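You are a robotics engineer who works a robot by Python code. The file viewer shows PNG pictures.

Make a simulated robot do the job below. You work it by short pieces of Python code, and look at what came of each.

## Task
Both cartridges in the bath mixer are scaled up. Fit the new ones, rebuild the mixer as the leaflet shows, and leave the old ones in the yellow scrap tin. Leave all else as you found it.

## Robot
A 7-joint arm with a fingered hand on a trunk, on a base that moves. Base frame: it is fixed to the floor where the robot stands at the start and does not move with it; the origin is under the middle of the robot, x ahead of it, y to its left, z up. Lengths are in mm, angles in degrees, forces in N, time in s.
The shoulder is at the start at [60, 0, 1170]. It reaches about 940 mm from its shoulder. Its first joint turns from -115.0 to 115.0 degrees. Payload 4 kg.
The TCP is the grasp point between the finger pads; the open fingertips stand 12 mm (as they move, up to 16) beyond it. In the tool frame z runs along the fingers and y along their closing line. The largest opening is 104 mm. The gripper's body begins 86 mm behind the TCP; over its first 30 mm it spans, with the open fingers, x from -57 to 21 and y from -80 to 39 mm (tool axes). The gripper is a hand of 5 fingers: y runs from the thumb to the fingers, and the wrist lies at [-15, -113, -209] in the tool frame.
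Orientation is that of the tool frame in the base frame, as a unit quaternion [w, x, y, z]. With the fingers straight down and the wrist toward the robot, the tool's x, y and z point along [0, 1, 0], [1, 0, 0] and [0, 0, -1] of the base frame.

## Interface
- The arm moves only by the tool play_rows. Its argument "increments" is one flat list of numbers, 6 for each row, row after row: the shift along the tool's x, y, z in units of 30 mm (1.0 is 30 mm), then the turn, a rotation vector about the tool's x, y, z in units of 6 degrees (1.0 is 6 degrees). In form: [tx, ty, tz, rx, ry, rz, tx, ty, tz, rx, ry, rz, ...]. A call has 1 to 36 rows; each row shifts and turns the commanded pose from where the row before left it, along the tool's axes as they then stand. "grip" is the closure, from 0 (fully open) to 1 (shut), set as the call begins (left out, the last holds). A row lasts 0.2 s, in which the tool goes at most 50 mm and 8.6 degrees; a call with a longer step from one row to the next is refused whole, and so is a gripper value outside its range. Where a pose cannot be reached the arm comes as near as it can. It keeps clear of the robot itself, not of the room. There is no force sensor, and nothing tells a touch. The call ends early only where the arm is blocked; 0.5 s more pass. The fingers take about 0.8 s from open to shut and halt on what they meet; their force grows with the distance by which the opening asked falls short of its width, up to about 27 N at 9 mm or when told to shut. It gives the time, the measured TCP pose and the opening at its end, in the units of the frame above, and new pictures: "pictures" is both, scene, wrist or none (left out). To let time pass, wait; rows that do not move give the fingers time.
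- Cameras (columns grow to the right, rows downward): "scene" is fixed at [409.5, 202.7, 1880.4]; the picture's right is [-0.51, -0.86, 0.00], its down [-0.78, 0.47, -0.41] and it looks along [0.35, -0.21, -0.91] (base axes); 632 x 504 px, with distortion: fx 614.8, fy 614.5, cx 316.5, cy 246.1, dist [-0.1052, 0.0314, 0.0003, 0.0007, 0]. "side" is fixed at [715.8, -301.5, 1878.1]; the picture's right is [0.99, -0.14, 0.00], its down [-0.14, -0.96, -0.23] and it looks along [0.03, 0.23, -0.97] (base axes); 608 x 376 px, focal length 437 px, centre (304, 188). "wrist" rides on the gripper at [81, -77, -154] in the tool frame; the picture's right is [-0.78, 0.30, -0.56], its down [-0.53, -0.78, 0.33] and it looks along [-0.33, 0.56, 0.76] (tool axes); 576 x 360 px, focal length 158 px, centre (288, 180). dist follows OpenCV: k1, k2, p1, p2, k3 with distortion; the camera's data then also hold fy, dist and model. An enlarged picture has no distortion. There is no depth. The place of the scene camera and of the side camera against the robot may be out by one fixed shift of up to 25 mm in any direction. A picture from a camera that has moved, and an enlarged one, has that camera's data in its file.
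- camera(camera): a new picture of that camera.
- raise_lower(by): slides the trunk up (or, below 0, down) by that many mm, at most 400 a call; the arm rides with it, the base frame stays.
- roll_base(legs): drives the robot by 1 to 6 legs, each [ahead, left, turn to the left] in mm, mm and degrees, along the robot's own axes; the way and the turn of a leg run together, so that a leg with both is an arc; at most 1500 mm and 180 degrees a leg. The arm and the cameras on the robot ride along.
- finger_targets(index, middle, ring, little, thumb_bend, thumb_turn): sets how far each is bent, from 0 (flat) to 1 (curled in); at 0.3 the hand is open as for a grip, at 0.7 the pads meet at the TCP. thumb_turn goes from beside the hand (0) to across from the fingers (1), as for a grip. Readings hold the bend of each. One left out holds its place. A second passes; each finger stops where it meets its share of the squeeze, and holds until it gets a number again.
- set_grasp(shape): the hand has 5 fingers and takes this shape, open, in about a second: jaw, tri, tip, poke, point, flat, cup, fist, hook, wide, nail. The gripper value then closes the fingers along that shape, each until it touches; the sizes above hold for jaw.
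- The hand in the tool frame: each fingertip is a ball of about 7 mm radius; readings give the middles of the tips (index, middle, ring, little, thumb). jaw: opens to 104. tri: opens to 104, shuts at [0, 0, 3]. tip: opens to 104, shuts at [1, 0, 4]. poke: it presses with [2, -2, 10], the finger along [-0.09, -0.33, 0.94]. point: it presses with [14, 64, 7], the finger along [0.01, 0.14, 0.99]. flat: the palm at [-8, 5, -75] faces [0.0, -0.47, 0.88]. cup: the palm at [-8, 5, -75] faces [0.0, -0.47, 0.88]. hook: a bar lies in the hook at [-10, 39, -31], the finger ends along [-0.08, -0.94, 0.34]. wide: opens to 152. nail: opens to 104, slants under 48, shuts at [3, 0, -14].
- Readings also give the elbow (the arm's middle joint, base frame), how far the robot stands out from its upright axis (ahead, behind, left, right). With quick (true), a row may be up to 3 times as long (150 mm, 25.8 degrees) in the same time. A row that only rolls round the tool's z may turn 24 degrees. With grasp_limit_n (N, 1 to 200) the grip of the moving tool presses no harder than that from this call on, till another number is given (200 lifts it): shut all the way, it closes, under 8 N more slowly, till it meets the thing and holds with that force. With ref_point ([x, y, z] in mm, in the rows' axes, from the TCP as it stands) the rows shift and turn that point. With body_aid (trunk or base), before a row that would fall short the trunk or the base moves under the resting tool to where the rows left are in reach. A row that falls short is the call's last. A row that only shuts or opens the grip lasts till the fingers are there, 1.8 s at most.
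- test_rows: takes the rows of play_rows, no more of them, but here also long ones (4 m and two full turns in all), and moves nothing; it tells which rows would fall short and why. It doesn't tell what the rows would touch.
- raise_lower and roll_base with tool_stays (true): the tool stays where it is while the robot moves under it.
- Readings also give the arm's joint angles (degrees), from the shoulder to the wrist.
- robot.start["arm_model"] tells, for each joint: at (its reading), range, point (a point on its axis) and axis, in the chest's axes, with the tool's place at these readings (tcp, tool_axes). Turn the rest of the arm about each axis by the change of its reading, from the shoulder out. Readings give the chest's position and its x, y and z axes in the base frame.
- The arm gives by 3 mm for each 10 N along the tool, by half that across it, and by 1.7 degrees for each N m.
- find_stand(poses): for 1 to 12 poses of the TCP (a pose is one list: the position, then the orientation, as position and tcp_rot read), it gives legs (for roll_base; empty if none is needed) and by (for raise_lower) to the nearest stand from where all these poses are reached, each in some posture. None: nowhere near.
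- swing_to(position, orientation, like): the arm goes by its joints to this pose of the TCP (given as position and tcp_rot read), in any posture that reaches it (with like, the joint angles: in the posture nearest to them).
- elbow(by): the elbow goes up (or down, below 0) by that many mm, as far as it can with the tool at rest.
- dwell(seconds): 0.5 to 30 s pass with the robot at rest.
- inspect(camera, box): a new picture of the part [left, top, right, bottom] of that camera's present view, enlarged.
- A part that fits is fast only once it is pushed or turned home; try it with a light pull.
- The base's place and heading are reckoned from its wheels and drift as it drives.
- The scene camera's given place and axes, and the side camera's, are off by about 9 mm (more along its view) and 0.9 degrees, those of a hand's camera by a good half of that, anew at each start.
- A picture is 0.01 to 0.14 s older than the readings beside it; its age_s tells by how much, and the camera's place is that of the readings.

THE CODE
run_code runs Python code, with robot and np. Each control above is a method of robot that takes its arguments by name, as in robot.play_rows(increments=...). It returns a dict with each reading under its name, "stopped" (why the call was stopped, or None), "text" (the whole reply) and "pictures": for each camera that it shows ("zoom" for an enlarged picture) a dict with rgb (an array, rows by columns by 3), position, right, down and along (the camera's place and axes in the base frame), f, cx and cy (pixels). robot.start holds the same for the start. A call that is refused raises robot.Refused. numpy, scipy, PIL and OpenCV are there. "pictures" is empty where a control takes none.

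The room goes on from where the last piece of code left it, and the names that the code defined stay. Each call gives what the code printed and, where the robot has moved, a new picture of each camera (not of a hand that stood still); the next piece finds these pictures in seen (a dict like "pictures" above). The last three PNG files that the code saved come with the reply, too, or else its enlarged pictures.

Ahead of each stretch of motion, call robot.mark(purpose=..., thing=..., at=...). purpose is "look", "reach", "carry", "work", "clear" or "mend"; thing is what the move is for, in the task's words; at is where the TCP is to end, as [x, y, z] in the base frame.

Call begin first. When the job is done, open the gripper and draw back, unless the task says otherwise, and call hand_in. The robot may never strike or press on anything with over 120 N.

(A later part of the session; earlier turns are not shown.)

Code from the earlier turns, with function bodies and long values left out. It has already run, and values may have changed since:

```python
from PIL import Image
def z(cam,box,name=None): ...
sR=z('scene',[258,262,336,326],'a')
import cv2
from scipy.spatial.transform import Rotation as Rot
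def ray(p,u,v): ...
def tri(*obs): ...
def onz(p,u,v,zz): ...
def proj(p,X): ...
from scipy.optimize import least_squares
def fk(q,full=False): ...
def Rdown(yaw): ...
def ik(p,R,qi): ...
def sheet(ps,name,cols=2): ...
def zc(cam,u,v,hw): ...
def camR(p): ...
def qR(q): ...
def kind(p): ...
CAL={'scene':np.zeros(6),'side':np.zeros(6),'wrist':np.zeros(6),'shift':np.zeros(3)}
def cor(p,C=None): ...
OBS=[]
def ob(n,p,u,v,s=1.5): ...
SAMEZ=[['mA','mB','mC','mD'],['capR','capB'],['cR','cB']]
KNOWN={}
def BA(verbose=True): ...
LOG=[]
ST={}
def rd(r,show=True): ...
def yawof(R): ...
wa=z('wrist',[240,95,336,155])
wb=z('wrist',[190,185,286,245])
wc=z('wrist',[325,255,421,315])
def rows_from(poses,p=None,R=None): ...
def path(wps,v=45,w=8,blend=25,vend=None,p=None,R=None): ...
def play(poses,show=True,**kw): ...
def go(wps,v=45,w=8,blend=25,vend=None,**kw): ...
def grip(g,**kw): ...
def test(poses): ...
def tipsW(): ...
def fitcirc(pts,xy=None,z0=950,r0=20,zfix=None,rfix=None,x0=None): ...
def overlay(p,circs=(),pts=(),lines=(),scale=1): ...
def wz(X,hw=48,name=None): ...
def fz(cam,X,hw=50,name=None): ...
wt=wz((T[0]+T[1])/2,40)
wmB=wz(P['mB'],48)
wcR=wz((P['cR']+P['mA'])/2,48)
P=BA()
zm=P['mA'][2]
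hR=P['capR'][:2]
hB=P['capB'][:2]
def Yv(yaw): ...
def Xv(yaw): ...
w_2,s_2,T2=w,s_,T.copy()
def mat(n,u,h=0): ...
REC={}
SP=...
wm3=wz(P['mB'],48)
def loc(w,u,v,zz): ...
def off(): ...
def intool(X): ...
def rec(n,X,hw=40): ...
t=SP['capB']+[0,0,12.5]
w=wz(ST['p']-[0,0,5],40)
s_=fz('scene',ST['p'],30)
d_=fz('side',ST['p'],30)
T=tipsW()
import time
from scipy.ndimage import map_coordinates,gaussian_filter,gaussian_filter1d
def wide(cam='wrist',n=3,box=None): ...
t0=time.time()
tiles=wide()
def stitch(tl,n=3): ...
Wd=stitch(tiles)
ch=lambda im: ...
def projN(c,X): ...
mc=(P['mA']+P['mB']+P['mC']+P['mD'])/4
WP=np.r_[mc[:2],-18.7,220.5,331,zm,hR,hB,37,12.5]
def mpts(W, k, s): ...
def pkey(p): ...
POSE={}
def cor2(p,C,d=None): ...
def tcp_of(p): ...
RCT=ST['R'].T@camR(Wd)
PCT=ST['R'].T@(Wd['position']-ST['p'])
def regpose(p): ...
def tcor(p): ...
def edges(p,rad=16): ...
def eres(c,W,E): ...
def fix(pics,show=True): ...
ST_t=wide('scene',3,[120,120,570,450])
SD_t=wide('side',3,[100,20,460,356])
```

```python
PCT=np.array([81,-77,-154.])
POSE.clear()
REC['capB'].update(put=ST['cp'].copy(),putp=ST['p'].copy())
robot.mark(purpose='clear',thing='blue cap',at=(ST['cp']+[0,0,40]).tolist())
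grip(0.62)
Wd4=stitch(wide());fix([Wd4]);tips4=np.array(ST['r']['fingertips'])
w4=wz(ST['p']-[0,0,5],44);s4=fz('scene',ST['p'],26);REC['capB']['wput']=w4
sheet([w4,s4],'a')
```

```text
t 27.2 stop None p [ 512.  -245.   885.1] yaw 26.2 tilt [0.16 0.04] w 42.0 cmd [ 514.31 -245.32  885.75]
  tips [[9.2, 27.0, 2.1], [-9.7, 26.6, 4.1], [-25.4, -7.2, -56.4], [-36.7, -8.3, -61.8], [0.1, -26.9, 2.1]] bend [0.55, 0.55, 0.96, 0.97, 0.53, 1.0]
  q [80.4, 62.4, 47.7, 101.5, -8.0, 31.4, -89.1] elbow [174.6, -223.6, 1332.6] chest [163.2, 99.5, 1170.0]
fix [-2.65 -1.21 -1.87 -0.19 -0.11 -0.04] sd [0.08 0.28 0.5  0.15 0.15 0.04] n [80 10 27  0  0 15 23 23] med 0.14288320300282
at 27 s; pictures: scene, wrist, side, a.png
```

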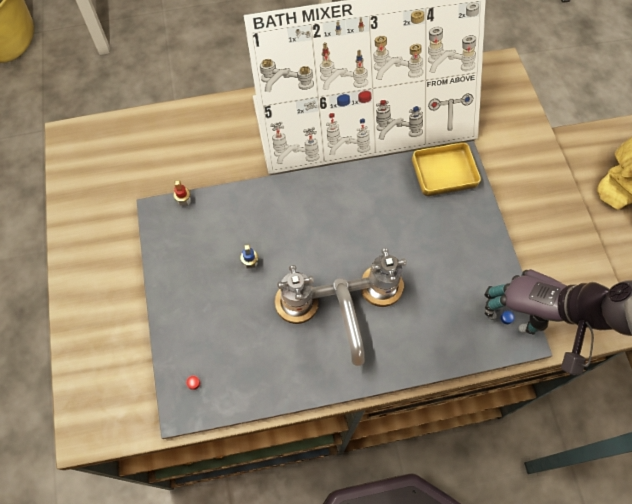

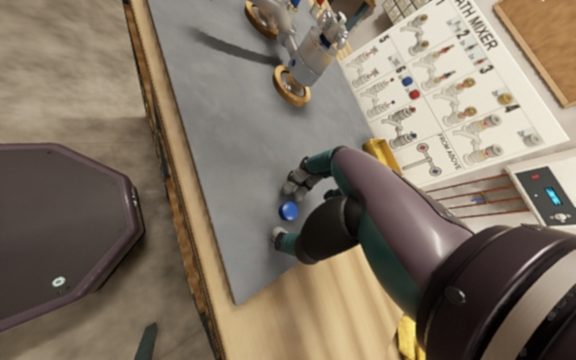

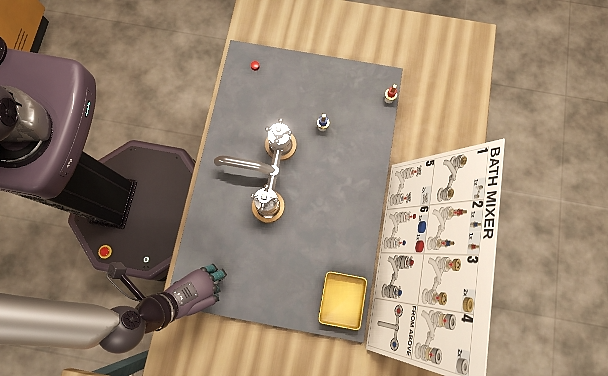

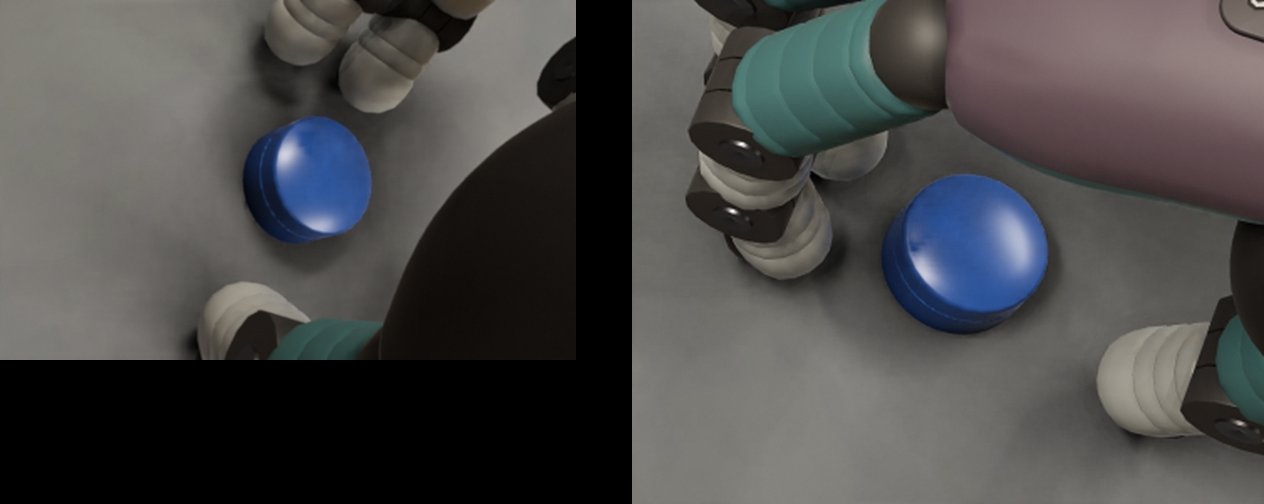

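```python
TIP={} # name -> (wrist pic of that pose, tool-frame point, sigma)
KNOWN.clear()
t1=np.array(LOG[2]['fingertips']);print(t1[:2])
TIP['t1i']=(wt,t1[0],.7);TIP['t1m']=(wt,t1[1],.7)
TIP['t4i']=(w4,tips4[0],.7);TIP['t4m']=(w4,tips4[1],.7);TIP['t4t']=(w4,tips4[4],.9)
ob('t4i',w4,301,29,2);ob('t4m',w4,375,76,2);ob('t4t',w4,243,326,6);ob('t4i',s4,153,231,3);ob('t4m',s4,208,133,3);ob('t4t',s4,518,381,5)
ob('kB',w4,323,176,2);ob('kB',s4,345,242,2)
ob('capR',w_2,304,169,2);ob('mB',wm3,272,183,2);ob('capB',REC['capB']['w'],0,0,1e6) 
OBS.pop()
EP=ST_t+SD_t+[Wd4,wa,wb,wc,wmB,wcR,wm3]
def truetool(p,d=None):
    regpose(p);K=POSE[pkey(p)];d=K['d'] if d is None else d
    return K['tcp']+d[:3],Rot.from_rotvec(np.radians(d[3:])).as_matrix()@camR(p)@RCT.T
def GBA(verbose=True):
    global WP,P
    for o in OBS: regpose(o[1])
    for p in EP: regpose(p)
    names=sorted({o[0] for o in OBS});keys=sorted({pkey(p) for p in [o[1] for o in OBS]+EP if kind(p)=='wrist'})
    X0=[P[n] if n in P else tri(*[(tcor(o[1]),o[2],o[3]) for o in OBS if o[0]==n])[0] for n in names]
    Es=[(p,edges(p,16 if kind(p)=='wrist' else 8)) for p in EP];Es=[(p,E) for p,E in Es if len(E)>3]
    nk=len(keys)
    def un(x):
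        return {'scene':x[:6],'side':x[6:12],'wrist':x[12:18],'shift':x[18:21]},x[21:33],dict(zip(keys,x[33:33+6*nk].reshape(-1,6))),dict(zip(names,x[33+6*nk:].reshape(-1,3)))
    def f(x):
        C,W,D,Q=un(x);cache={};r=[]
        def cc(p):
            if id(p) not in cache: cache[id(p)]=cor2(p,C,D[pkey(p)] if kind(p)=='wrist' else None)
            return cache[id(p)]
        for n,p,u,v,s in OBS: r+=list((proj(cc(p),Q[n])-[u+.5,v+.5])/s)
        for p,E in Es:
            e=eres(cc(p),W,E)/(3 if kind(p)!='wrist' else 1.5*p['f']/475);r+=list(np.sign(e)*np.sqrt(np.log1p(4*e*e)/4))
        for k in('scene','side'): r+=list(C[k]/[4,4,7,.55,.55,.55])
        r+=list(C['wrist']/[2.5,2.5,4,.35,.35,.35]);r+=list(C['shift']/12)
        for k in keys: r+=list(D[k]/[1.5,1.5,1.5,.2,.2,.2])
        for g in SAMEZ[1:]:
            for n in g[1:]: r.append((Q[n][2]-Q[g[0]][2])/0.3)
        for n,(a,b) in dict(mA=(1,1),mB=(-1,1),mC=(-1,-1),mD=(1,-1)).items():
            r+=list((Q[n]-(np.r_[W[:2],W[5]]+a*W[3]*Yv(W[2])+b*W[4]*Xv(W[2])))/.5)
        for n,(p,t,s) in TIP.items():
            a,R=truetool(p,D[pkey(p)]);r+=list((Q[n]-a-R@t)/s)
        return np.array(r)
    s=least_squares(f,np.r_[CAL['scene'],CAL['side'],CAL['wrist'],CAL['shift'],WP,np.ravel([POSE[k]['d'] for k in keys]),np.ravel(X0)],max_nfev=12)
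    C,WP,D,P=un(s.x);CAL.update(C)
    for k in keys: POSE[k]['d']=D[k]
    sd=np.sqrt(np.diag(np.linalg.inv(s.jac.T@s.jac)))
    print(C,'sd wrist',sd[12:18],'cost',s.cost);print('WP',WP)
    for k in keys: print(POSE[k]['tcp'],D[k])
    for i,n in enumerate(names): print(n,P[n],[(kind(o[1])[:2],np.round(s.fun[2*j:2*j+2]*o[4],1).tolist()) for j,o in enumerate(OBS) if o[0]==n])
    for n,(p,t,s_) in TIP.items():
        a,R=truetool(p);print(n,R.T@(P[n]-a)-t)
t0=time.time();GBA();print(time.time()-t0)
Image.new('RGB',(8,8)).save('a.png')
```

```text
[[ 7.8 34.   4.3]
 [-8.1 32.5  3.2]]
{'scene': array([ 4.08, -0.01, -3.7 , -0.2 ,  0.33, -0.97]), 'side': array([ 2.74, -3.48,  8.53, -0.04,  0.01, -0.26]), 'wrist': array([ 1.29, -1.53,  9.56, -0.37, -0.15,  0.16]), 'shift': array([ 7.01,  3.09, -7.18])} sd wrist [0.59 0.63 0.92 0.14 0.14 0.15] cost 43.121701360260175
WP [734.91 -34.97 -18.39 220.04 330.25 872.16 721.21  48.74 673.82 -93.97
  37.04  11.55]
[ 511.69 -246.13  885.74] [-1.22 -0.86 -0.63 -0.13  0.05 -0.01]
[ 602.15  295.18 1128.62] [-0.05  0.47 -0.36  0.07  0.06 -0.04]
[678.8  263.07 884.49] [ 1.27 -0.5   0.23  0.01  0.01 -0.05]
[ 713.82   47.34 1034.35] [-0.16  0.83  0.84  0.07  0.    0.01]
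[717.68  47.6  993.91] [ 0.05  0.02  0.03  0.   -0.   -0.  ]
cB [826.65  83.21 942.2 ] [('sc', [-0.4, 0.4]), ('si', [-0.6, 0.4]), ('wr', [2.6, -0.7])]
cR [998.39 132.33 942.25] [('sc', [-0.9, -0.6]), ('si', [-0.7, 0.9]), ('wr', [-1.0, 1.3]), ('wr', [0.3, 0.1])]
capB [673.36 -93.55 993.75] [('sc', [0.3, -0.6]), ('si', [0.2, -0.4]), ('wr', [-1.5, 0.3])]
capR [720.64  49.02 993.75] [('sc', [0.6, 0.2]), ('si', [-0.9, -0.5]), ('wr', [-2.8, -5.5]), ('wr', [0.4, 0.5]), ('wr', [0.0, -0.0])]
kB [ 515.14 -249.99  883.15] [('wr', [0.8, 0.4]), ('sc', [-0.4, 0.6])]
mA [1047.64  208.87  872.02] [('sc', [-0.1, -1.0]), ('si', [-0.1, 0.0]), ('wr', [-0.6, -1.3]), ('wr', [-2.8, -0.4])]
mB [630.47 347.62 872.05] [('sc', [0.2, 1.7]), ('si', [0.4, -0.2]), ('wr', [2.4, -0.6]), ('wr', [0.4, 0.2]), ('wr', [0.2, -1.1])]
mC [ 422.35 -278.84  872.1 ] [('sc', [-0.1, 0.0]), ('si', [-0.7, 0.6]), ('wr', [-0.3, 2.1])]
mD [ 839.24 -417.59  871.93] [('sc', [-0.3, -1.3]), ('si', [-0.5, 0.4])]
t1i [ 740.04   70.15 1030.56] [('wr', [0.8, -0.6]), ('sc', [-1.1, -1.4])]
t1m [ 746.76   55.32 1032.14] [('wr', [-1.1, -1.2]), ('sc', [3.9, 0.5])]
t4i [ 530.36 -227.2   882.71] [('wr', [0.4, -0.9]), ('sc', [0.2, 0.5])]
t4m [ 538.78 -243.62  881.58] [('wr', [-1.0, 1.6]), ('sc', [-1.3, -1.4])]
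t4t [ 486.23 -258.64  883.05] [('wr', [2.6, 2.8]), ('sc', [-1.6, 0.8])]
t1i [ 0.21 -0.61  0.34]
t1m [-0.16  0.34 -0.17]
t4i [-0.24 -0.41  0.28]
t4m [ 0.21  0.29 -0.6 ]
t4t [ 0.15  0.02 -0.01]
25.816112756729126
at 27 s; pictures: a.png
```

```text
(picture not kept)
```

```python
zm=WP[5];hR=P['capR'][:2].copy();hB=P['capB'][:2].copy()
def loc(p,u,v,zz): return onz(tcor(p),u+.5,v+.5,zz)
def overlay(p,circs=(),pts=(),lines=(),scale=1):
    im=np.ascontiguousarray(p['rgb']).copy()
    if scale!=1: im=cv2.resize(im,None,fx=scale,fy=scale,interpolation=cv2.INTER_CUBIC)
    c=tcor(p);f=lambda X:proj(c,X)*scale-.5
    for cc in circs:
        X,r=cc[:2];R=cc[2] if len(cc)>2 else np.eye(3)
        for a in np.linspace(0,2*np.pi,40,endpoint=False):
            u=f(np.array(X)+R@[r*np.cos(a),r*np.sin(a),0]);cv2.circle(im,(int(u[0]*16),int(u[1]*16)),14,(0,255,0),-1,cv2.LINE_AA,4)
    for X in pts:
        u=f(X);cv2.drawMarker(im,(int(round(u[0])),int(round(u[1]))),(255,0,255),cv2.MARKER_CROSS,9,1)
    for A,B in lines:
        a,b=f(A),f(B);cv2.line(im,tuple((a*16).astype(int).tolist()),tuple((b*16).astype(int).tolist()),(0,255,255),1,cv2.LINE_AA,4)
    return {'rgb':im}
def sq(c,h,yaw): 
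    v=[np.array(c)+h*(a*Yv(yaw)+b*Xv(yaw)) for a,b in((1,1),(1,-1),(-1,-1),(-1,1))];return [(v[i],v[(i+1)%4]) for i in range(4)]
def cross(c,yaw,L=28): return [(np.array(c)+15*Yv(yaw+k*90),np.array(c)+L*Yv(yaw+k*90)) for k in range(4)]
ps=[]
for h in (hR,hB):
    for cam,hw in(('scene',26),('side',26)):
        p=fz(cam,np.r_[h,zm+108],hw);ps.append(overlay(p,[(np.r_[h,zm+110.3],13)],lines=sq(np.r_[h,zm+115.5],4.5,-18.4)+cross(np.r_[h,zm+101],-18.4)))
sheet(ps,'a')
```

```text
at 27 s; pictures: a.png
```

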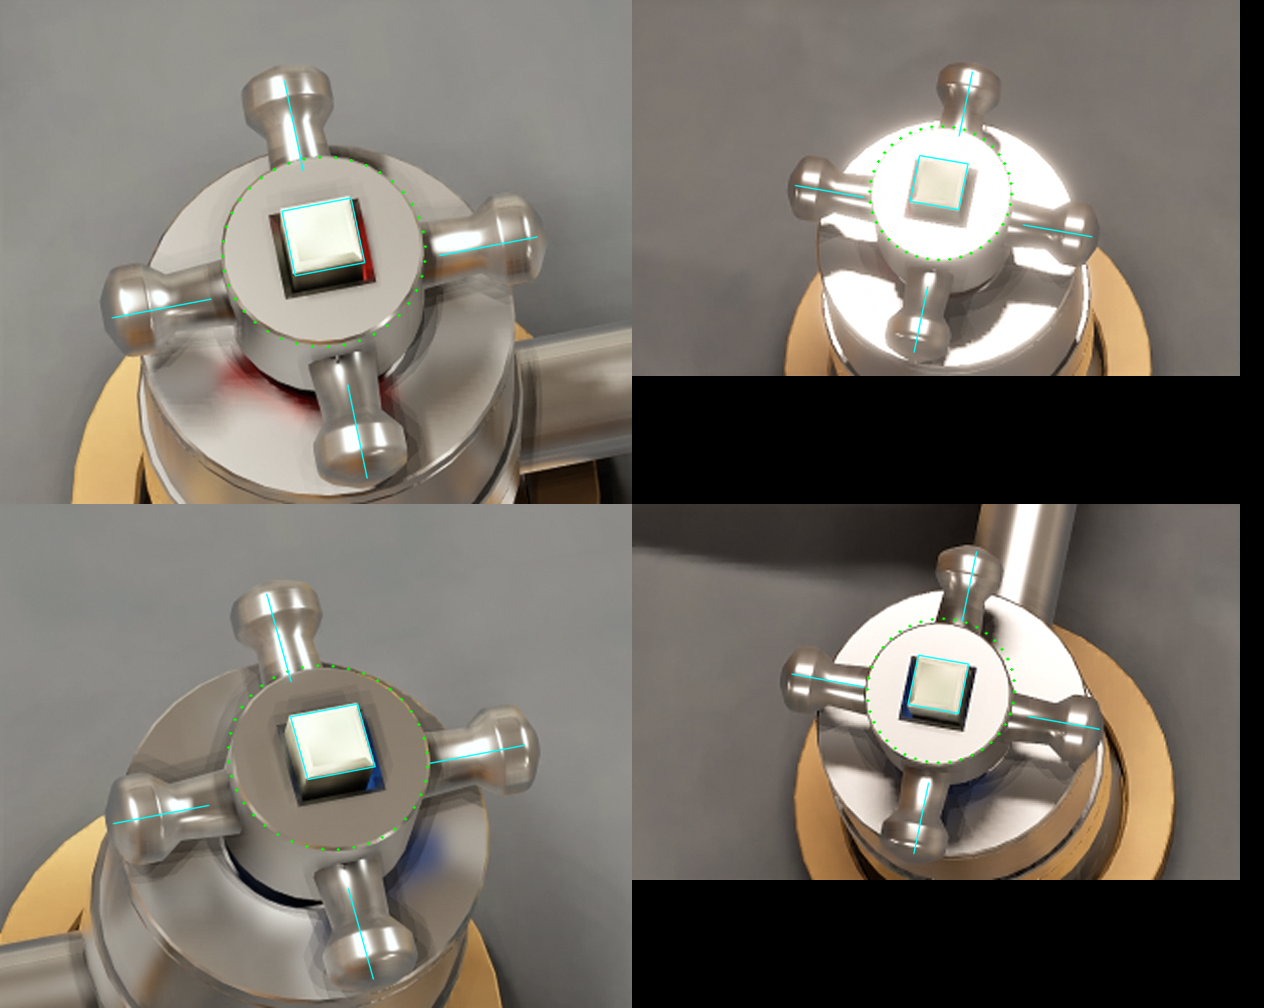

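```python
YH=26.6
def look(show=True):
    global WD
    WD=stitch(wide());fix([WD],show);ST['tp'],ST['tR']=truetool(WD)
    if show: print('true',ST['tp'],'cmd-true',ST['cp']-ST['tp'],'yaw %.2f'%yawof(ST['tR']),'tilt',np.degrees(Rot.from_matrix(ST['tR']@Rdown(yawof(ST['tR'])).T).as_rotvec())[:2])
    return ST['cp']-ST['tp']
def tipsT(): return np.array(ST['r']['fingertips'])@ST['tR'].T+ST['tp']
tg=np.r_[hB,zm+106.5]
robot.mark(purpose='reach',thing='blue handle',at=tg.tolist())
c=ST['cp']
go([(c+[0,0,70],None),(np.r_[c[:2]*.6+tg[:2]*.4,1025],None),(tg+[3,0,36],YH)],blend=50)
rd(robot.set_grasp(shape='tip'))
o=look()
w=wz(np.r_[hB,995],56);s_=fz('scene',np.r_[hB,1000],50);T=tipsT()
sheet([overlay(p,[(np.r_[hB,zm+110.3],13)],T) for p in (w,s_)],'a')
```

```text
t 30.0 stop None p [ 673.6  -92.5 1014.7] yaw 26.7 tilt [-0.22 -0.13] w 42.0 cmd [ 676.36  -93.55 1014.66]
  tips [[9.2, 27.0, 2.1], [-9.7, 26.6, 4.1], [-25.4, -7.2, -56.4], [-36.7, -8.3, -61.8], [0.1, -26.9, 2.1]] bend [0.55, 0.55, 0.95, 0.96, 0.53, 1.0]
  q [53.6, 42.4, 51.8, 103.7, -0.3, 26.8, -61.2] elbow [292.2, -143.7, 1428.2] chest [163.4, 100.0, 1169.4]
t 30.9 stop None p [ 673.5  -92.6 1014.7] yaw 26.7 tilt [-0.22 -0.13] w 92.2 cmd [ 676.36  -93.55 1014.66]
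  tips [[0.2, 57.3, 3.7], [-7.9, -3.5, -43.8], [-25.4, -7.2, -56.4], [-36.7, -8.3, -61.8], [-0.3, -58.8, 2.2]] bend [0.32, 0.91, 0.95, 0.96, 0.34, 0.98]
  q [53.6, 42.4, 51.8, 103.7, -0.3, 26.8, -61.2] elbow [292.2, -143.7, 1428.2] chest [163.4, 100.0, 1169.4]
fix [-1.54 -0.51 -0.25  0.14  0.05 -0.05] sd [0.2  0.34 0.17 0.04 0.04 0.02] n [115  54  47 157   8   4  13  23] med 0.11636724552871616
true [ 673.06  -93.8  1015.75] cmd-true [ 3.3   0.25 -1.09] yaw 26.85 tilt [-0.16 -0.17]
at 39 s; pictures: scene, wrist, side, a.png
```

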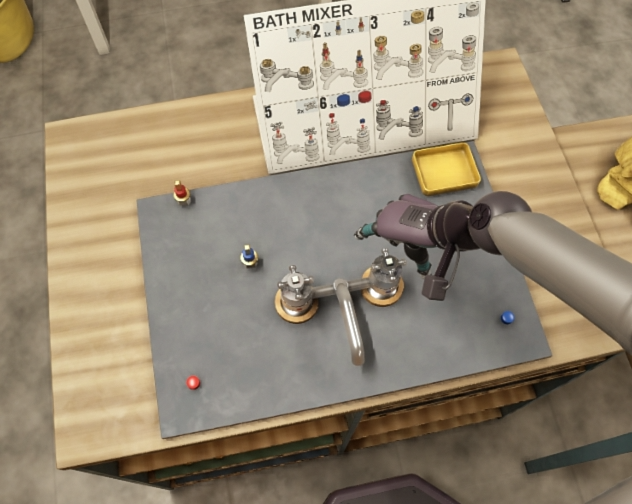

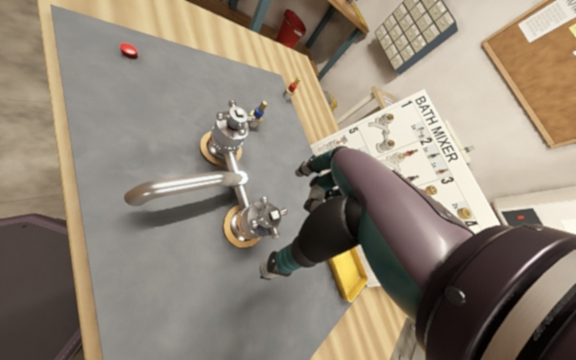

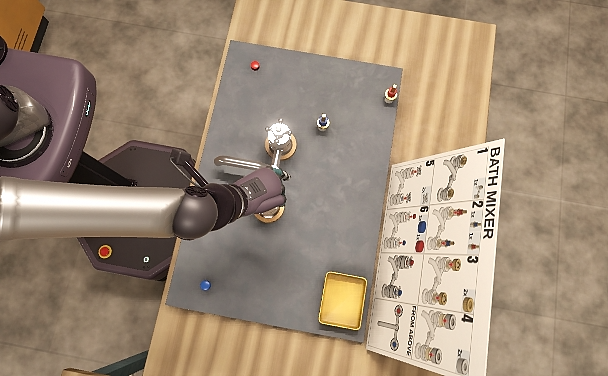

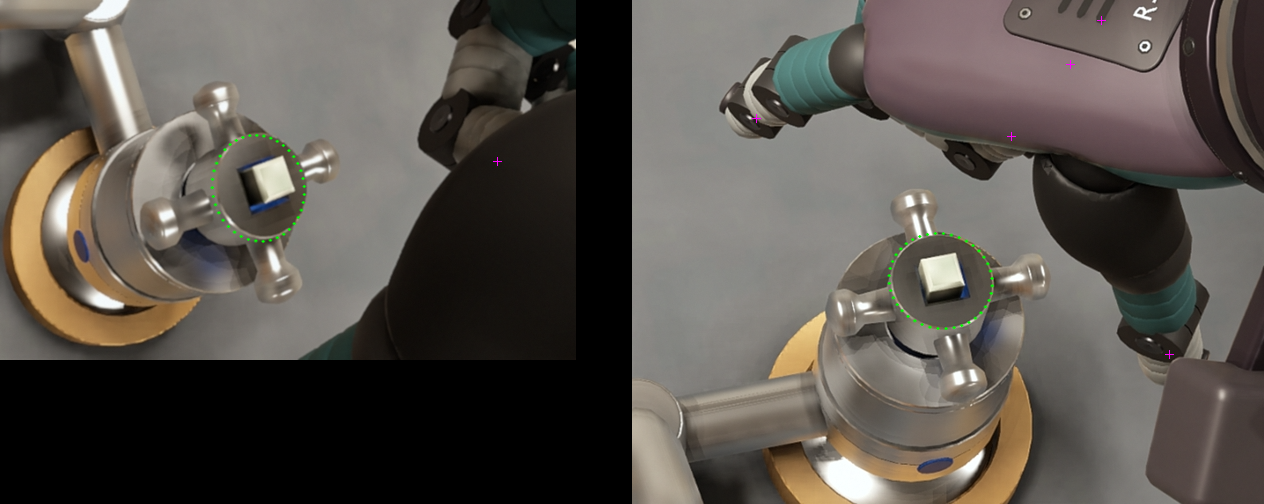

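```python
t=tg+o
go([(t,None)],v=14,vend=8,grip=0.55)
o=look();w0=wz(np.r_[hB,978],48)
err=tg-ST['tp'];print('err',err)
sheet([overlay(w0,[(np.r_[hB,zm+110.3],13)],tipsT()),fz('scene',np.r_[hB,980],36)],'a')
```

```text
t 42.3 stop None p [673.7 -92.3 977.8] yaw 26.7 tilt [-0.22 -0.13] w 47.9 cmd [676.65 -93.3  977.58]
  tips [[-0.4, 30.8, 3.7], [-9.5, -4.3, -47.1], [-25.4, -7.2, -56.4], [-36.7, -8.3, -61.8], [0.1, -32.4, 2.9]] bend [0.51, 0.93, 0.95, 0.96, 0.52, 1.0]
  q [51.9, 47.1, 49.2, 104.3, -2.1, 22.3, -62.6] elbow [304.3, -159.7, 1409.1] chest [163.4, 100.0, 1169.4]
fix [-0.68 -0.16  0.23  0.06 -0.01 -0.  ] sd [0.18 0.32 0.16 0.04 0.04 0.02] n [ 97  55  39 124   8   1  11  23] med 0.12023962996815972
true [672.68 -94.42 977.13] cmd-true [3.97 1.12 0.45] yaw 26.86 tilt [-0.16 -0.15]
err [0.67 0.87 1.54]
at 42 s; pictures: scene, wrist, side, a.png
```

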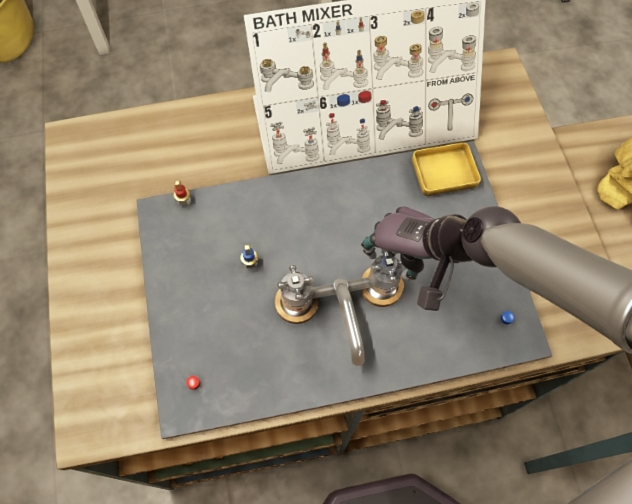

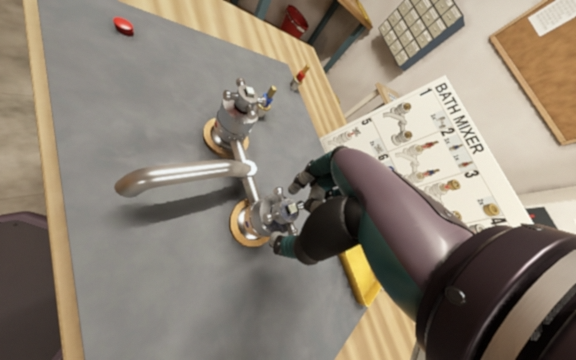

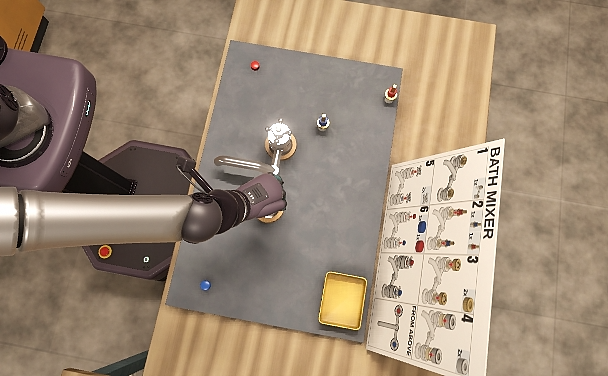

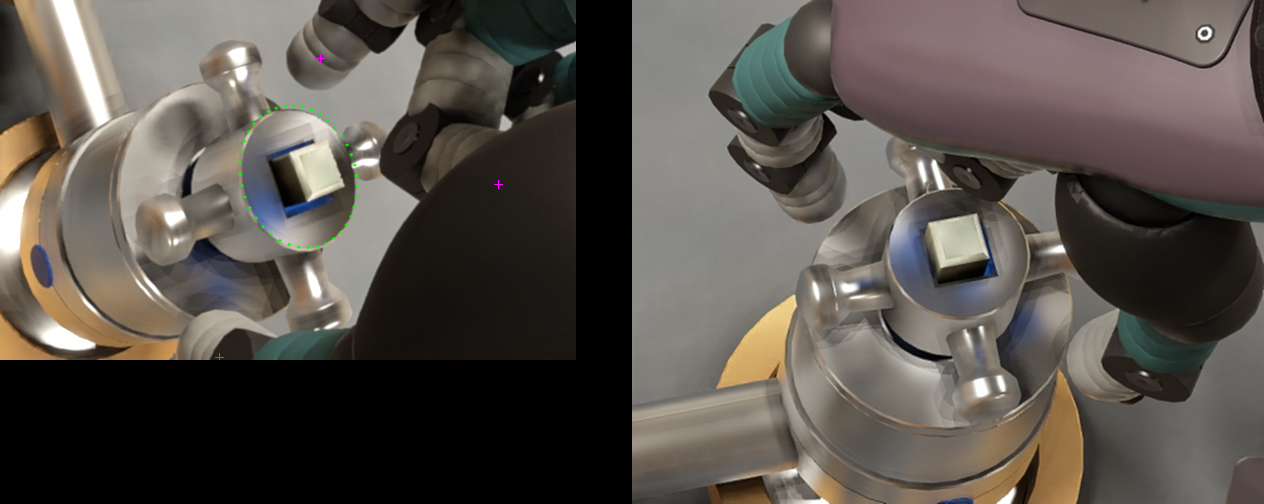

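```python
def rec(n,X,hw=48):
    look()
    REC[n]=dict(cp=ST['cp'].copy(),cR=ST['cR'].copy(),p=ST['p'].copy(),tp=ST['tp'].copy(),tR=ST['tR'].copy(),tips=np.array(ST['r']['fingertips']),w=wz(X,hw),q=ST['r']['joint angles']);return REC[n]['w']
grip(1.0,grasp_limit_n=18)
wg=rec('hanB',np.r_[hB,978])
robot.mark(purpose='work',thing='blue handle',at=(ST['cp']+[0,0,38]).tolist())
go([(ST['cp']+[0,0,38],None)],v=8,vend=8)
w=rec('hanB_up',ST['p']-[0,0,15]);s_=fz('scene',np.r_[hB,995],40)
sheet([wg,w,s_],'a')
```

```text
t 44.2 stop None p [674.3 -92.3 975.9] yaw 26.7 tilt [-0.12 -0.2 ] w 17.3 cmd [676.65 -93.3  977.58]
  tips [[2.0, 15.8, 5.1], [-9.5, -2.3, -53.4], [-24.6, -6.5, -61.0], [-35.4, -8.4, -66.5], [-0.1, -17.9, 3.0]] bend [0.62, 0.97, 0.99, 1.0, 0.62, 1.0]
  q [52.0, 47.2, 49.2, 104.2, -2.1, 22.2, -62.6] elbow [306.9, -162.2, 1407.5] chest [163.6, 100.1, 1169.4]
fix [-0.65 -0.23  0.17  0.05 -0.01  0.  ] sd [0.18 0.3  0.15 0.04 0.04 0.02] n [ 96  54  39 123   8   4  12  23] med 0.12570789285129125
true [673.29 -94.55 976.88] cmd-true [3.37 1.26 0.7 ] yaw 26.84 tilt [-0.14 -0.22]
t 45.8 stop None p [ 674.6  -92.9 1013.6] yaw 26.7 tilt [-0.22 -0.13] w 16.9 cmd [ 676.65  -93.3  1015.58]
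  tips [[-0.9, 16.2, 3.9], [-8.8, -2.1, -57.5], [-25.1, -4.8, -66.0], [-36.9, -4.7, -70.8], [-0.1, -17.9, 3.0]] bend [0.62, 1.0, 1.0, 1.0, 0.62, 1.0]
  q [53.7, 42.6, 51.8, 103.6, -0.5, 26.7, -61.2] elbow [293.1, -144.8, 1425.8] chest [163.4, 100.0, 1169.4]
fix [-0.97 -0.38  0.47  0.1   0.02  0.06] sd [0.2  0.35 0.17 0.05 0.04 0.02] n [115  54  47 156   8   5  12  23] med 0.1197923465333921
true [ 673.23  -94.88 1014.75] cmd-true [3.42 1.59 0.83] yaw 26.82 tilt [-0.18 -0.2 ]
at 46 s; pictures: scene, wrist, side, a.png
```

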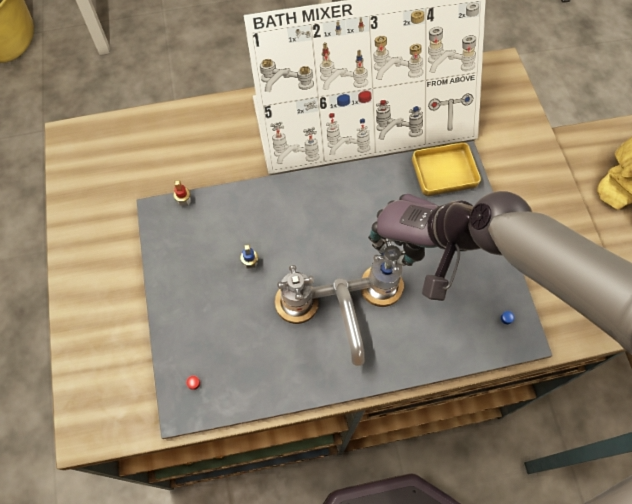

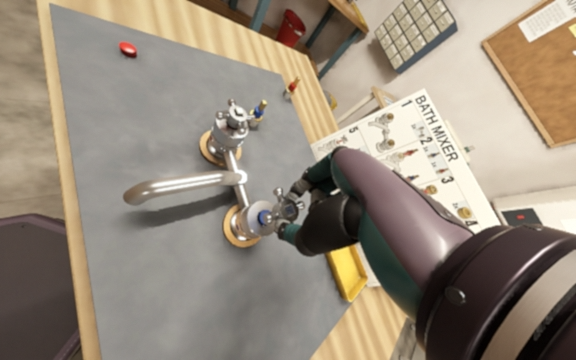

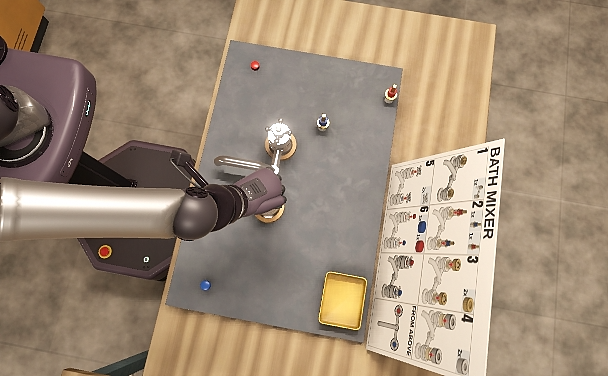

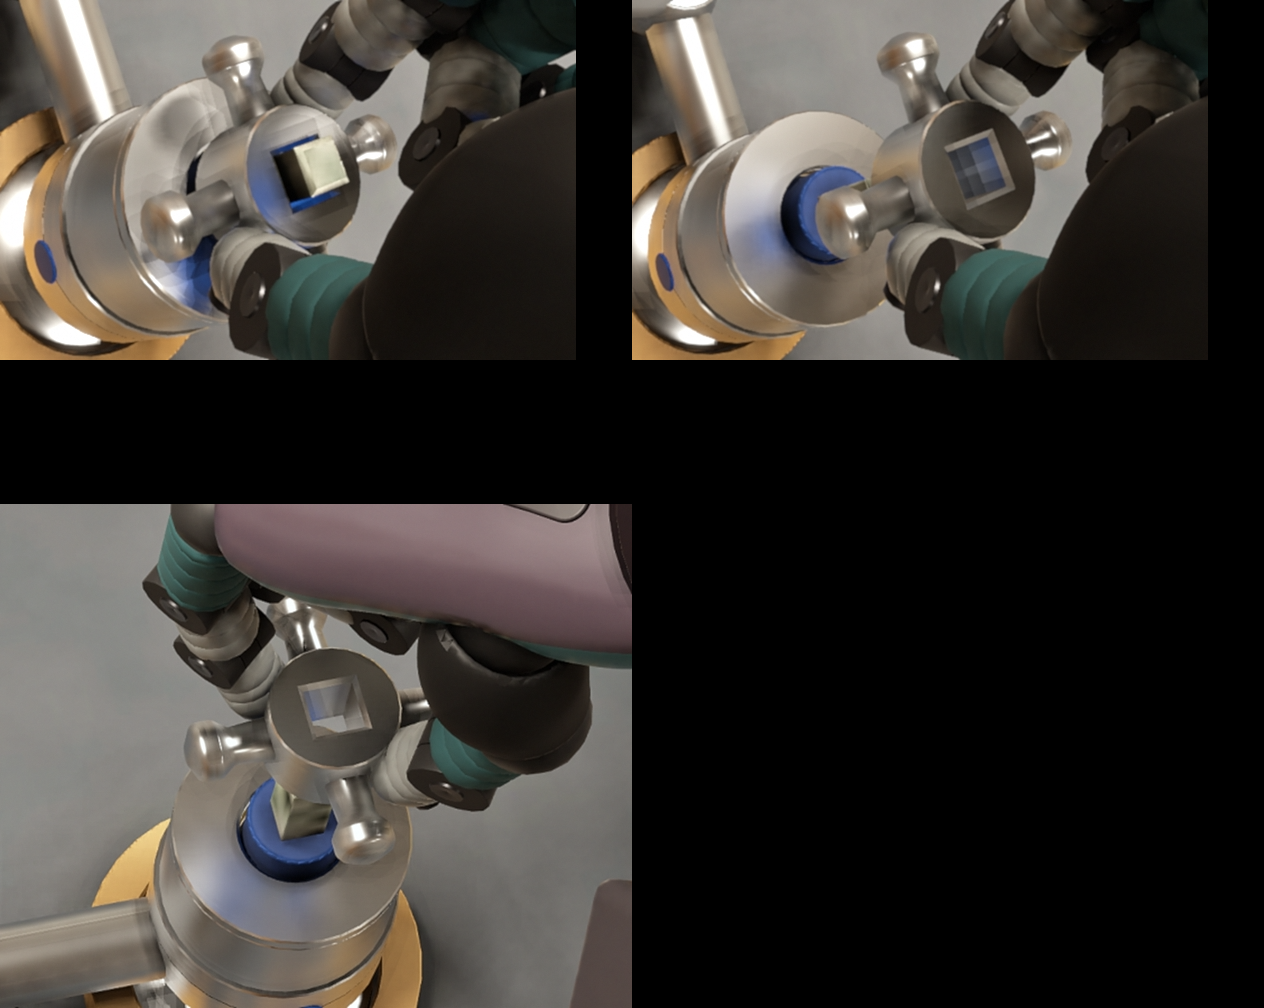

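```python
t=mat(-10,-345,14.2)+[3.5,1.5,0.6]
robot.mark(purpose='carry',thing='blue handle',at=t.tolist())
go([(np.r_[(ST['cp'][:2]*.5+t[:2]*.5),1018],None),(t+[0,0,45],None),(t,None)],vend=6,blend=40)
w=rec('hanB_put',ST['p']-[0,0,3]);print('height of TCP over mat',ST['tp'][2]-zm)
sheet([w,fz('scene',ST['p'],36)],'a')
```

```text
t 48.9 stop None p [ 602.3 -273.2  886.6] yaw 26.7 tilt [-0.12 -0.2 ] w 16.9 cmd [ 604.05 -273.07  886.96]
  tips [[-0.9, 16.2, 3.9], [-8.8, -2.1, -57.5], [-25.1, -4.8, -66.0], [-36.9, -4.7, -70.8], [0.9, -18.8, 2.8]] bend [0.62, 1.0, 1.0, 1.0, 0.62, 1.0]
  q [67.3, 66.6, 46.4, 86.2, -7.8, 35.9, -83.6] elbow [245.8, -239.8, 1307.7] chest [165.1, 98.9, 1171.0]
fix [-2.04 -0.78 -0.98 -0.01 -0.05 -0.1 ] sd [0.11 0.15 0.29 0.1  0.07 0.03] n [52 41 47  0  0  7  8 23] med 0.0767334210118328
true [ 599.51 -275.59  886.46] cmd-true [4.54 2.52 0.5 ] yaw 26.83 tilt [-0.14 -0.24]
height of TCP over mat 14.298961501458848
at 49 s; pictures: scene, wrist, side, a.png
```

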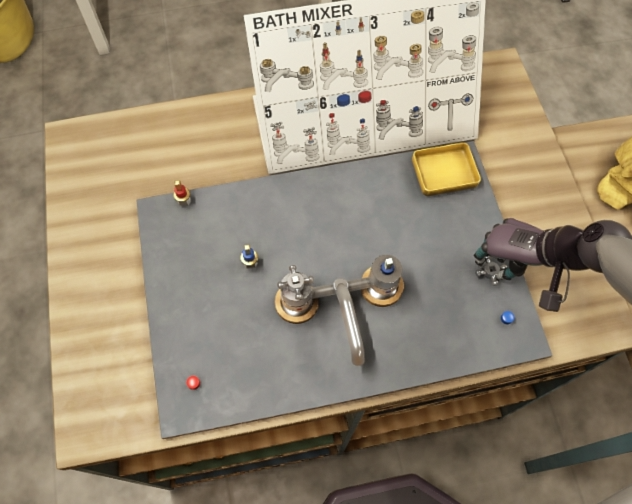

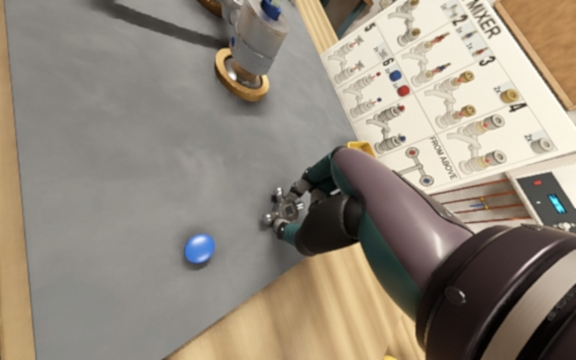

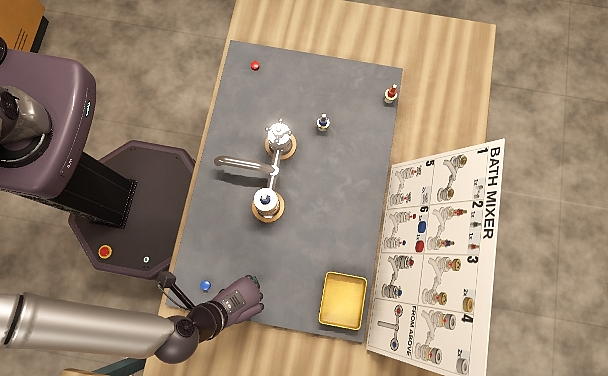

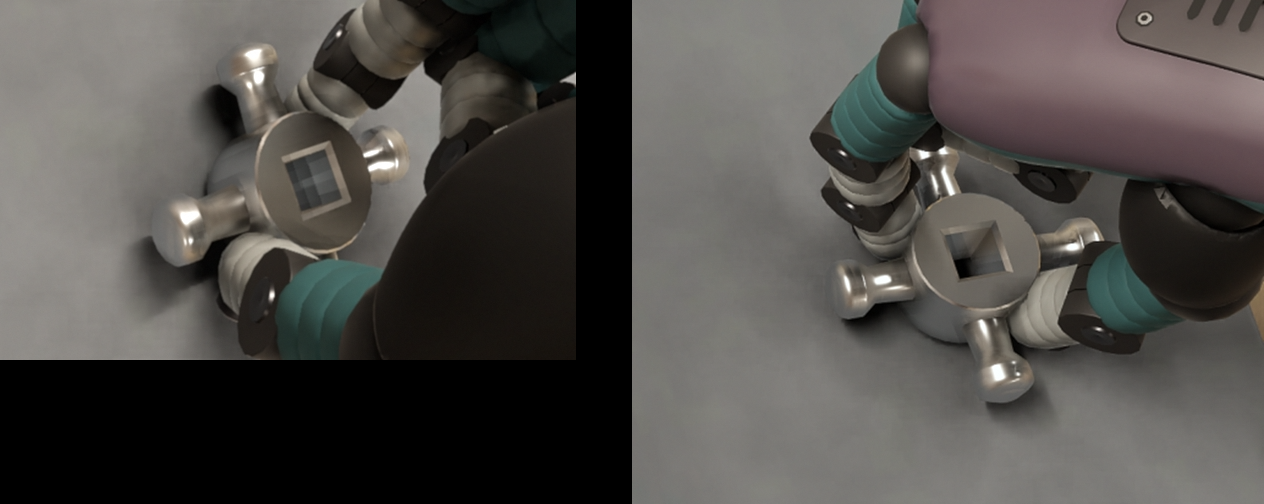

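```python
robot.mark(purpose='clear',thing='blue handle',at=(ST['cp']+[0,0,40]).tolist())
grip(0.55)
REC['hanB_put']['wopen']=wz(ST['p']-[0,0,3],48)
tg=np.r_[hR,zm+105.3];t=tg+[1.85,1.4,0.2]
robot.mark(purpose='reach',thing='red handle',at=tg.tolist())
c=ST['cp']
go([(c+[0,0,80],None),(np.r_[c[:2]*.72+t[:2]*.28,1030],None),(t+[0,0,52],None),(t,None)],blend=35,vend=7)
o=look();w0=wz(np.r_[hR,978],48)
err=tg-ST['tp'];print('err',err,ST['tR'].T@err)
sheet([overlay(w0,[(np.r_[hR,zm+110.3],13)],tipsT()),fz('scene',np.r_[hR,980],36)],'a')
```

```text
t 50.6 stop None p [ 600.5 -273.8  888.2] yaw 26.7 tilt [-0.12 -0.2 ] w 47.1 cmd [ 604.05 -273.07  886.96]
  tips [[0.5, 29.3, 3.3], [-8.9, -4.1, -46.3], [-25.8, -7.6, -56.0], [-35.5, -8.4, -61.4], [-0.1, -32.1, 2.6]] bend [0.52, 0.93, 0.95, 0.96, 0.51, 1.0]
  q [67.2, 66.6, 46.4, 86.2, -7.8, 35.9, -83.5] elbow [244.1, -241.1, 1308.2] chest [165.0, 98.9, 1171.0]
t 55.0 stop None p [720.8  50.2 977.6] yaw 26.7 tilt [-0.22 -0.13] w 47.1 cmd [722.49  50.42 977.66]
  tips [[0.5, 29.3, 3.3], [-8.9, -4.1, -46.3], [-24.8, -7.0, -54.3], [-35.5, -8.4, -61.4], [-0.1, -32.1, 2.6]] bend [0.52, 0.93, 0.95, 0.96, 0.51, 1.0]
  q [26.8, 41.3, 40.9, 107.4, -1.5, 10.9, -43.9] elbow [383.3, -81.6, 1435.0] chest [164.5, 100.7, 1169.7]
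fix [-0.25  0.45  0.83  0.06  0.03  0.03] sd [0.15 0.3  0.19 0.06 0.04 0.02] n [ 75  32   0 160   5   5  23  10] med 0.11538224713226167
true [719.04  48.48 978.04] cmd-true [ 3.44  1.94 -0.38] yaw 26.84 tilt [-0.17 -0.17]
err [ 1.59  0.54 -0.58] [-0.23  1.67  0.58]
at 55 s; pictures: scene, wrist, side, a.png
```

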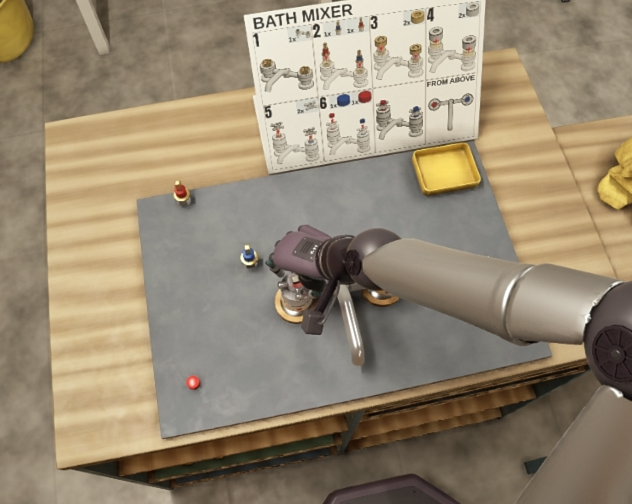

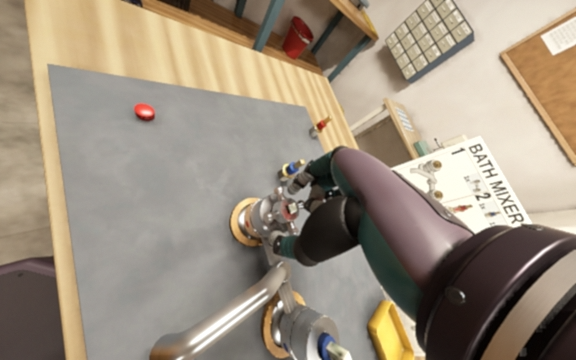

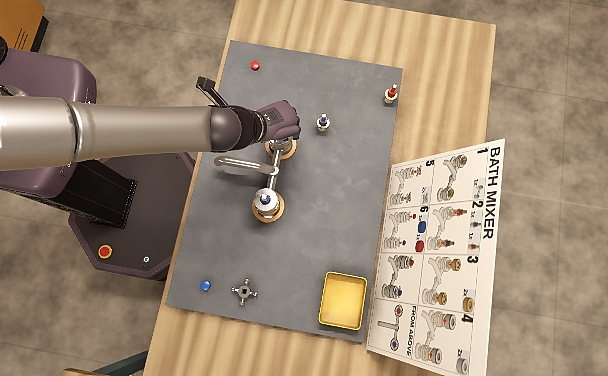

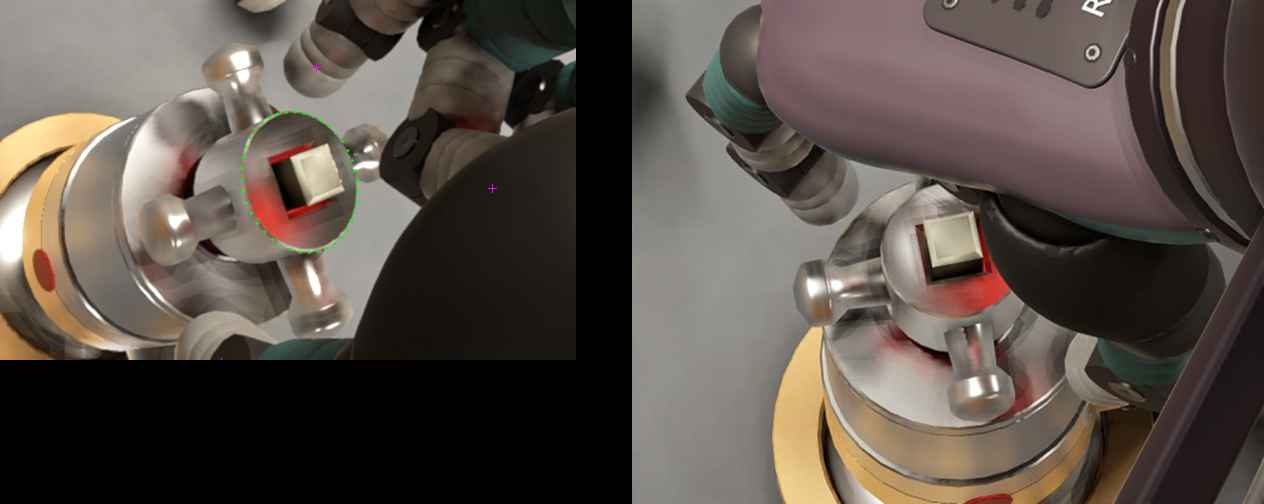

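```python
grip(1.0,grasp_limit_n=18)
wg=rec('hanR',np.r_[hR,978])
robot.mark(purpose='work',thing='red handle',at=(ST['cp']+[0,0,38]).tolist())
go([(ST['cp']+[0,0,38],None)],v=8,vend=8)
w=rec('hanR_up',ST['p']-[0,0,15])
assert 12<ST['r']['width']<24
hh=REC['hanR']['tp'][2]-(zm+91)
t=mat(-15,190,hh+0.4)+[1.5,.5,0.3]
robot.mark(purpose='carry',thing='red handle',at=t.tolist())
go([(np.r_[(ST['cp'][:2]*.45+t[:2]*.55),1018],None),(t+[0,0,45],None),(t,None)],vend=6,blend=40)
w2=rec('hanR_put',ST['p']-[0,0,3]);print('height of TCP over mat',ST['tp'][2]-zm,hh)
sheet([wg,w,w2],'a')
```

```text
t 57.5 stop None p [720.8  50.2 977.4] yaw 26.7 tilt [-0.22 -0.13] w 23.2 cmd [722.49  50.42 977.66]
  tips [[0.5, 17.8, 3.6], [-8.3, -3.2, -55.1], [-23.8, -6.7, -62.6], [-35.3, -8.0, -67.2], [-0.4, -16.0, 2.0]] bend [0.61, 0.98, 1.0, 1.0, 0.63, 1.0]
  q [26.8, 41.3, 40.9, 107.4, -1.5, 10.9, -44.0] elbow [385.8, -85.2, 1431.2] chest [164.5, 100.7, 1169.7]
fix [-0.18  0.39  0.78  0.06  0.03  0.03] sd [0.15 0.3  0.19 0.06 0.04 0.02] n [ 75  32   0 160   5   5  23  10] med 0.11882800094602146
true [719.01  48.53 977.79] cmd-true [ 3.48  1.89 -0.12] yaw 26.85 tilt [-0.17 -0.16]
t 59.0 stop None p [ 720.7   49.  1015.3] yaw 26.7 tilt [-0.22 -0.13] w 23.0 cmd [ 722.49   50.42 1015.66]
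  tips [[0.5, 17.8, 3.6], [-7.9, -1.6, -59.9], [-25.5, -4.0, -65.9], [-37.0, -6.3, -70.6], [-0.4, -16.0, 2.0]] bend [0.61, 1.0, 1.0, 1.0, 0.63, 1.0]
  q [28.7, 36.6, 43.4, 106.5, -0.1, 16.0, -42.9] elbow [361.4, -73.7, 1451.1] chest [164.4, 100.8, 1169.7]
fix [ 0.02 -0.28  0.16  0.04 -0.06  0.08] sd [0.19 0.38 0.21 0.07 0.05 0.02] n [ 79  32   0 160   3  10  23  12] med 0.1170570854314035
true [ 719.84   47.79 1015.6 ] cmd-true [2.65 2.62 0.07] yaw 26.82 tilt [-0.2  -0.21]
t 61.7 stop None p [768.7 234.  886.5] yaw 26.7 tilt [-0.16 -0.04] w 23.0 cmd [768.84 234.3  887.49]
  tips [[0.5, 17.8, 3.6], [-7.9, -1.6, -59.9], [-25.5, -4.0, -65.9], [-37.0, -6.3, -70.6], [-0.4, -16.0, 2.0]] bend [0.61, 1.0, 1.0, 1.0, 0.63, 1.0]
  q [-17.4, 52.1, 16.2, 96.7, -0.6, -2.8, -21.1] elbow [494.7, 76.2, 1384.1] chest [164.9, 102.2, 1170.1]
fix [-0.49  0.09 -1.39  0.01  0.11 -0.  ] sd [0.18 0.27 0.34 0.16 0.15 0.04] n [ 21   0   0 104   3   0   9   0] med 0.13277816202262882
true [767.37 234.5  885.13] cmd-true [ 1.48 -0.21  2.35] yaw 26.92 tilt [-0.3   0.11]
height of TCP over mat 12.96908341004496 14.620639191697137
at 62 s; pictures: scene, wrist, side, a.png
```

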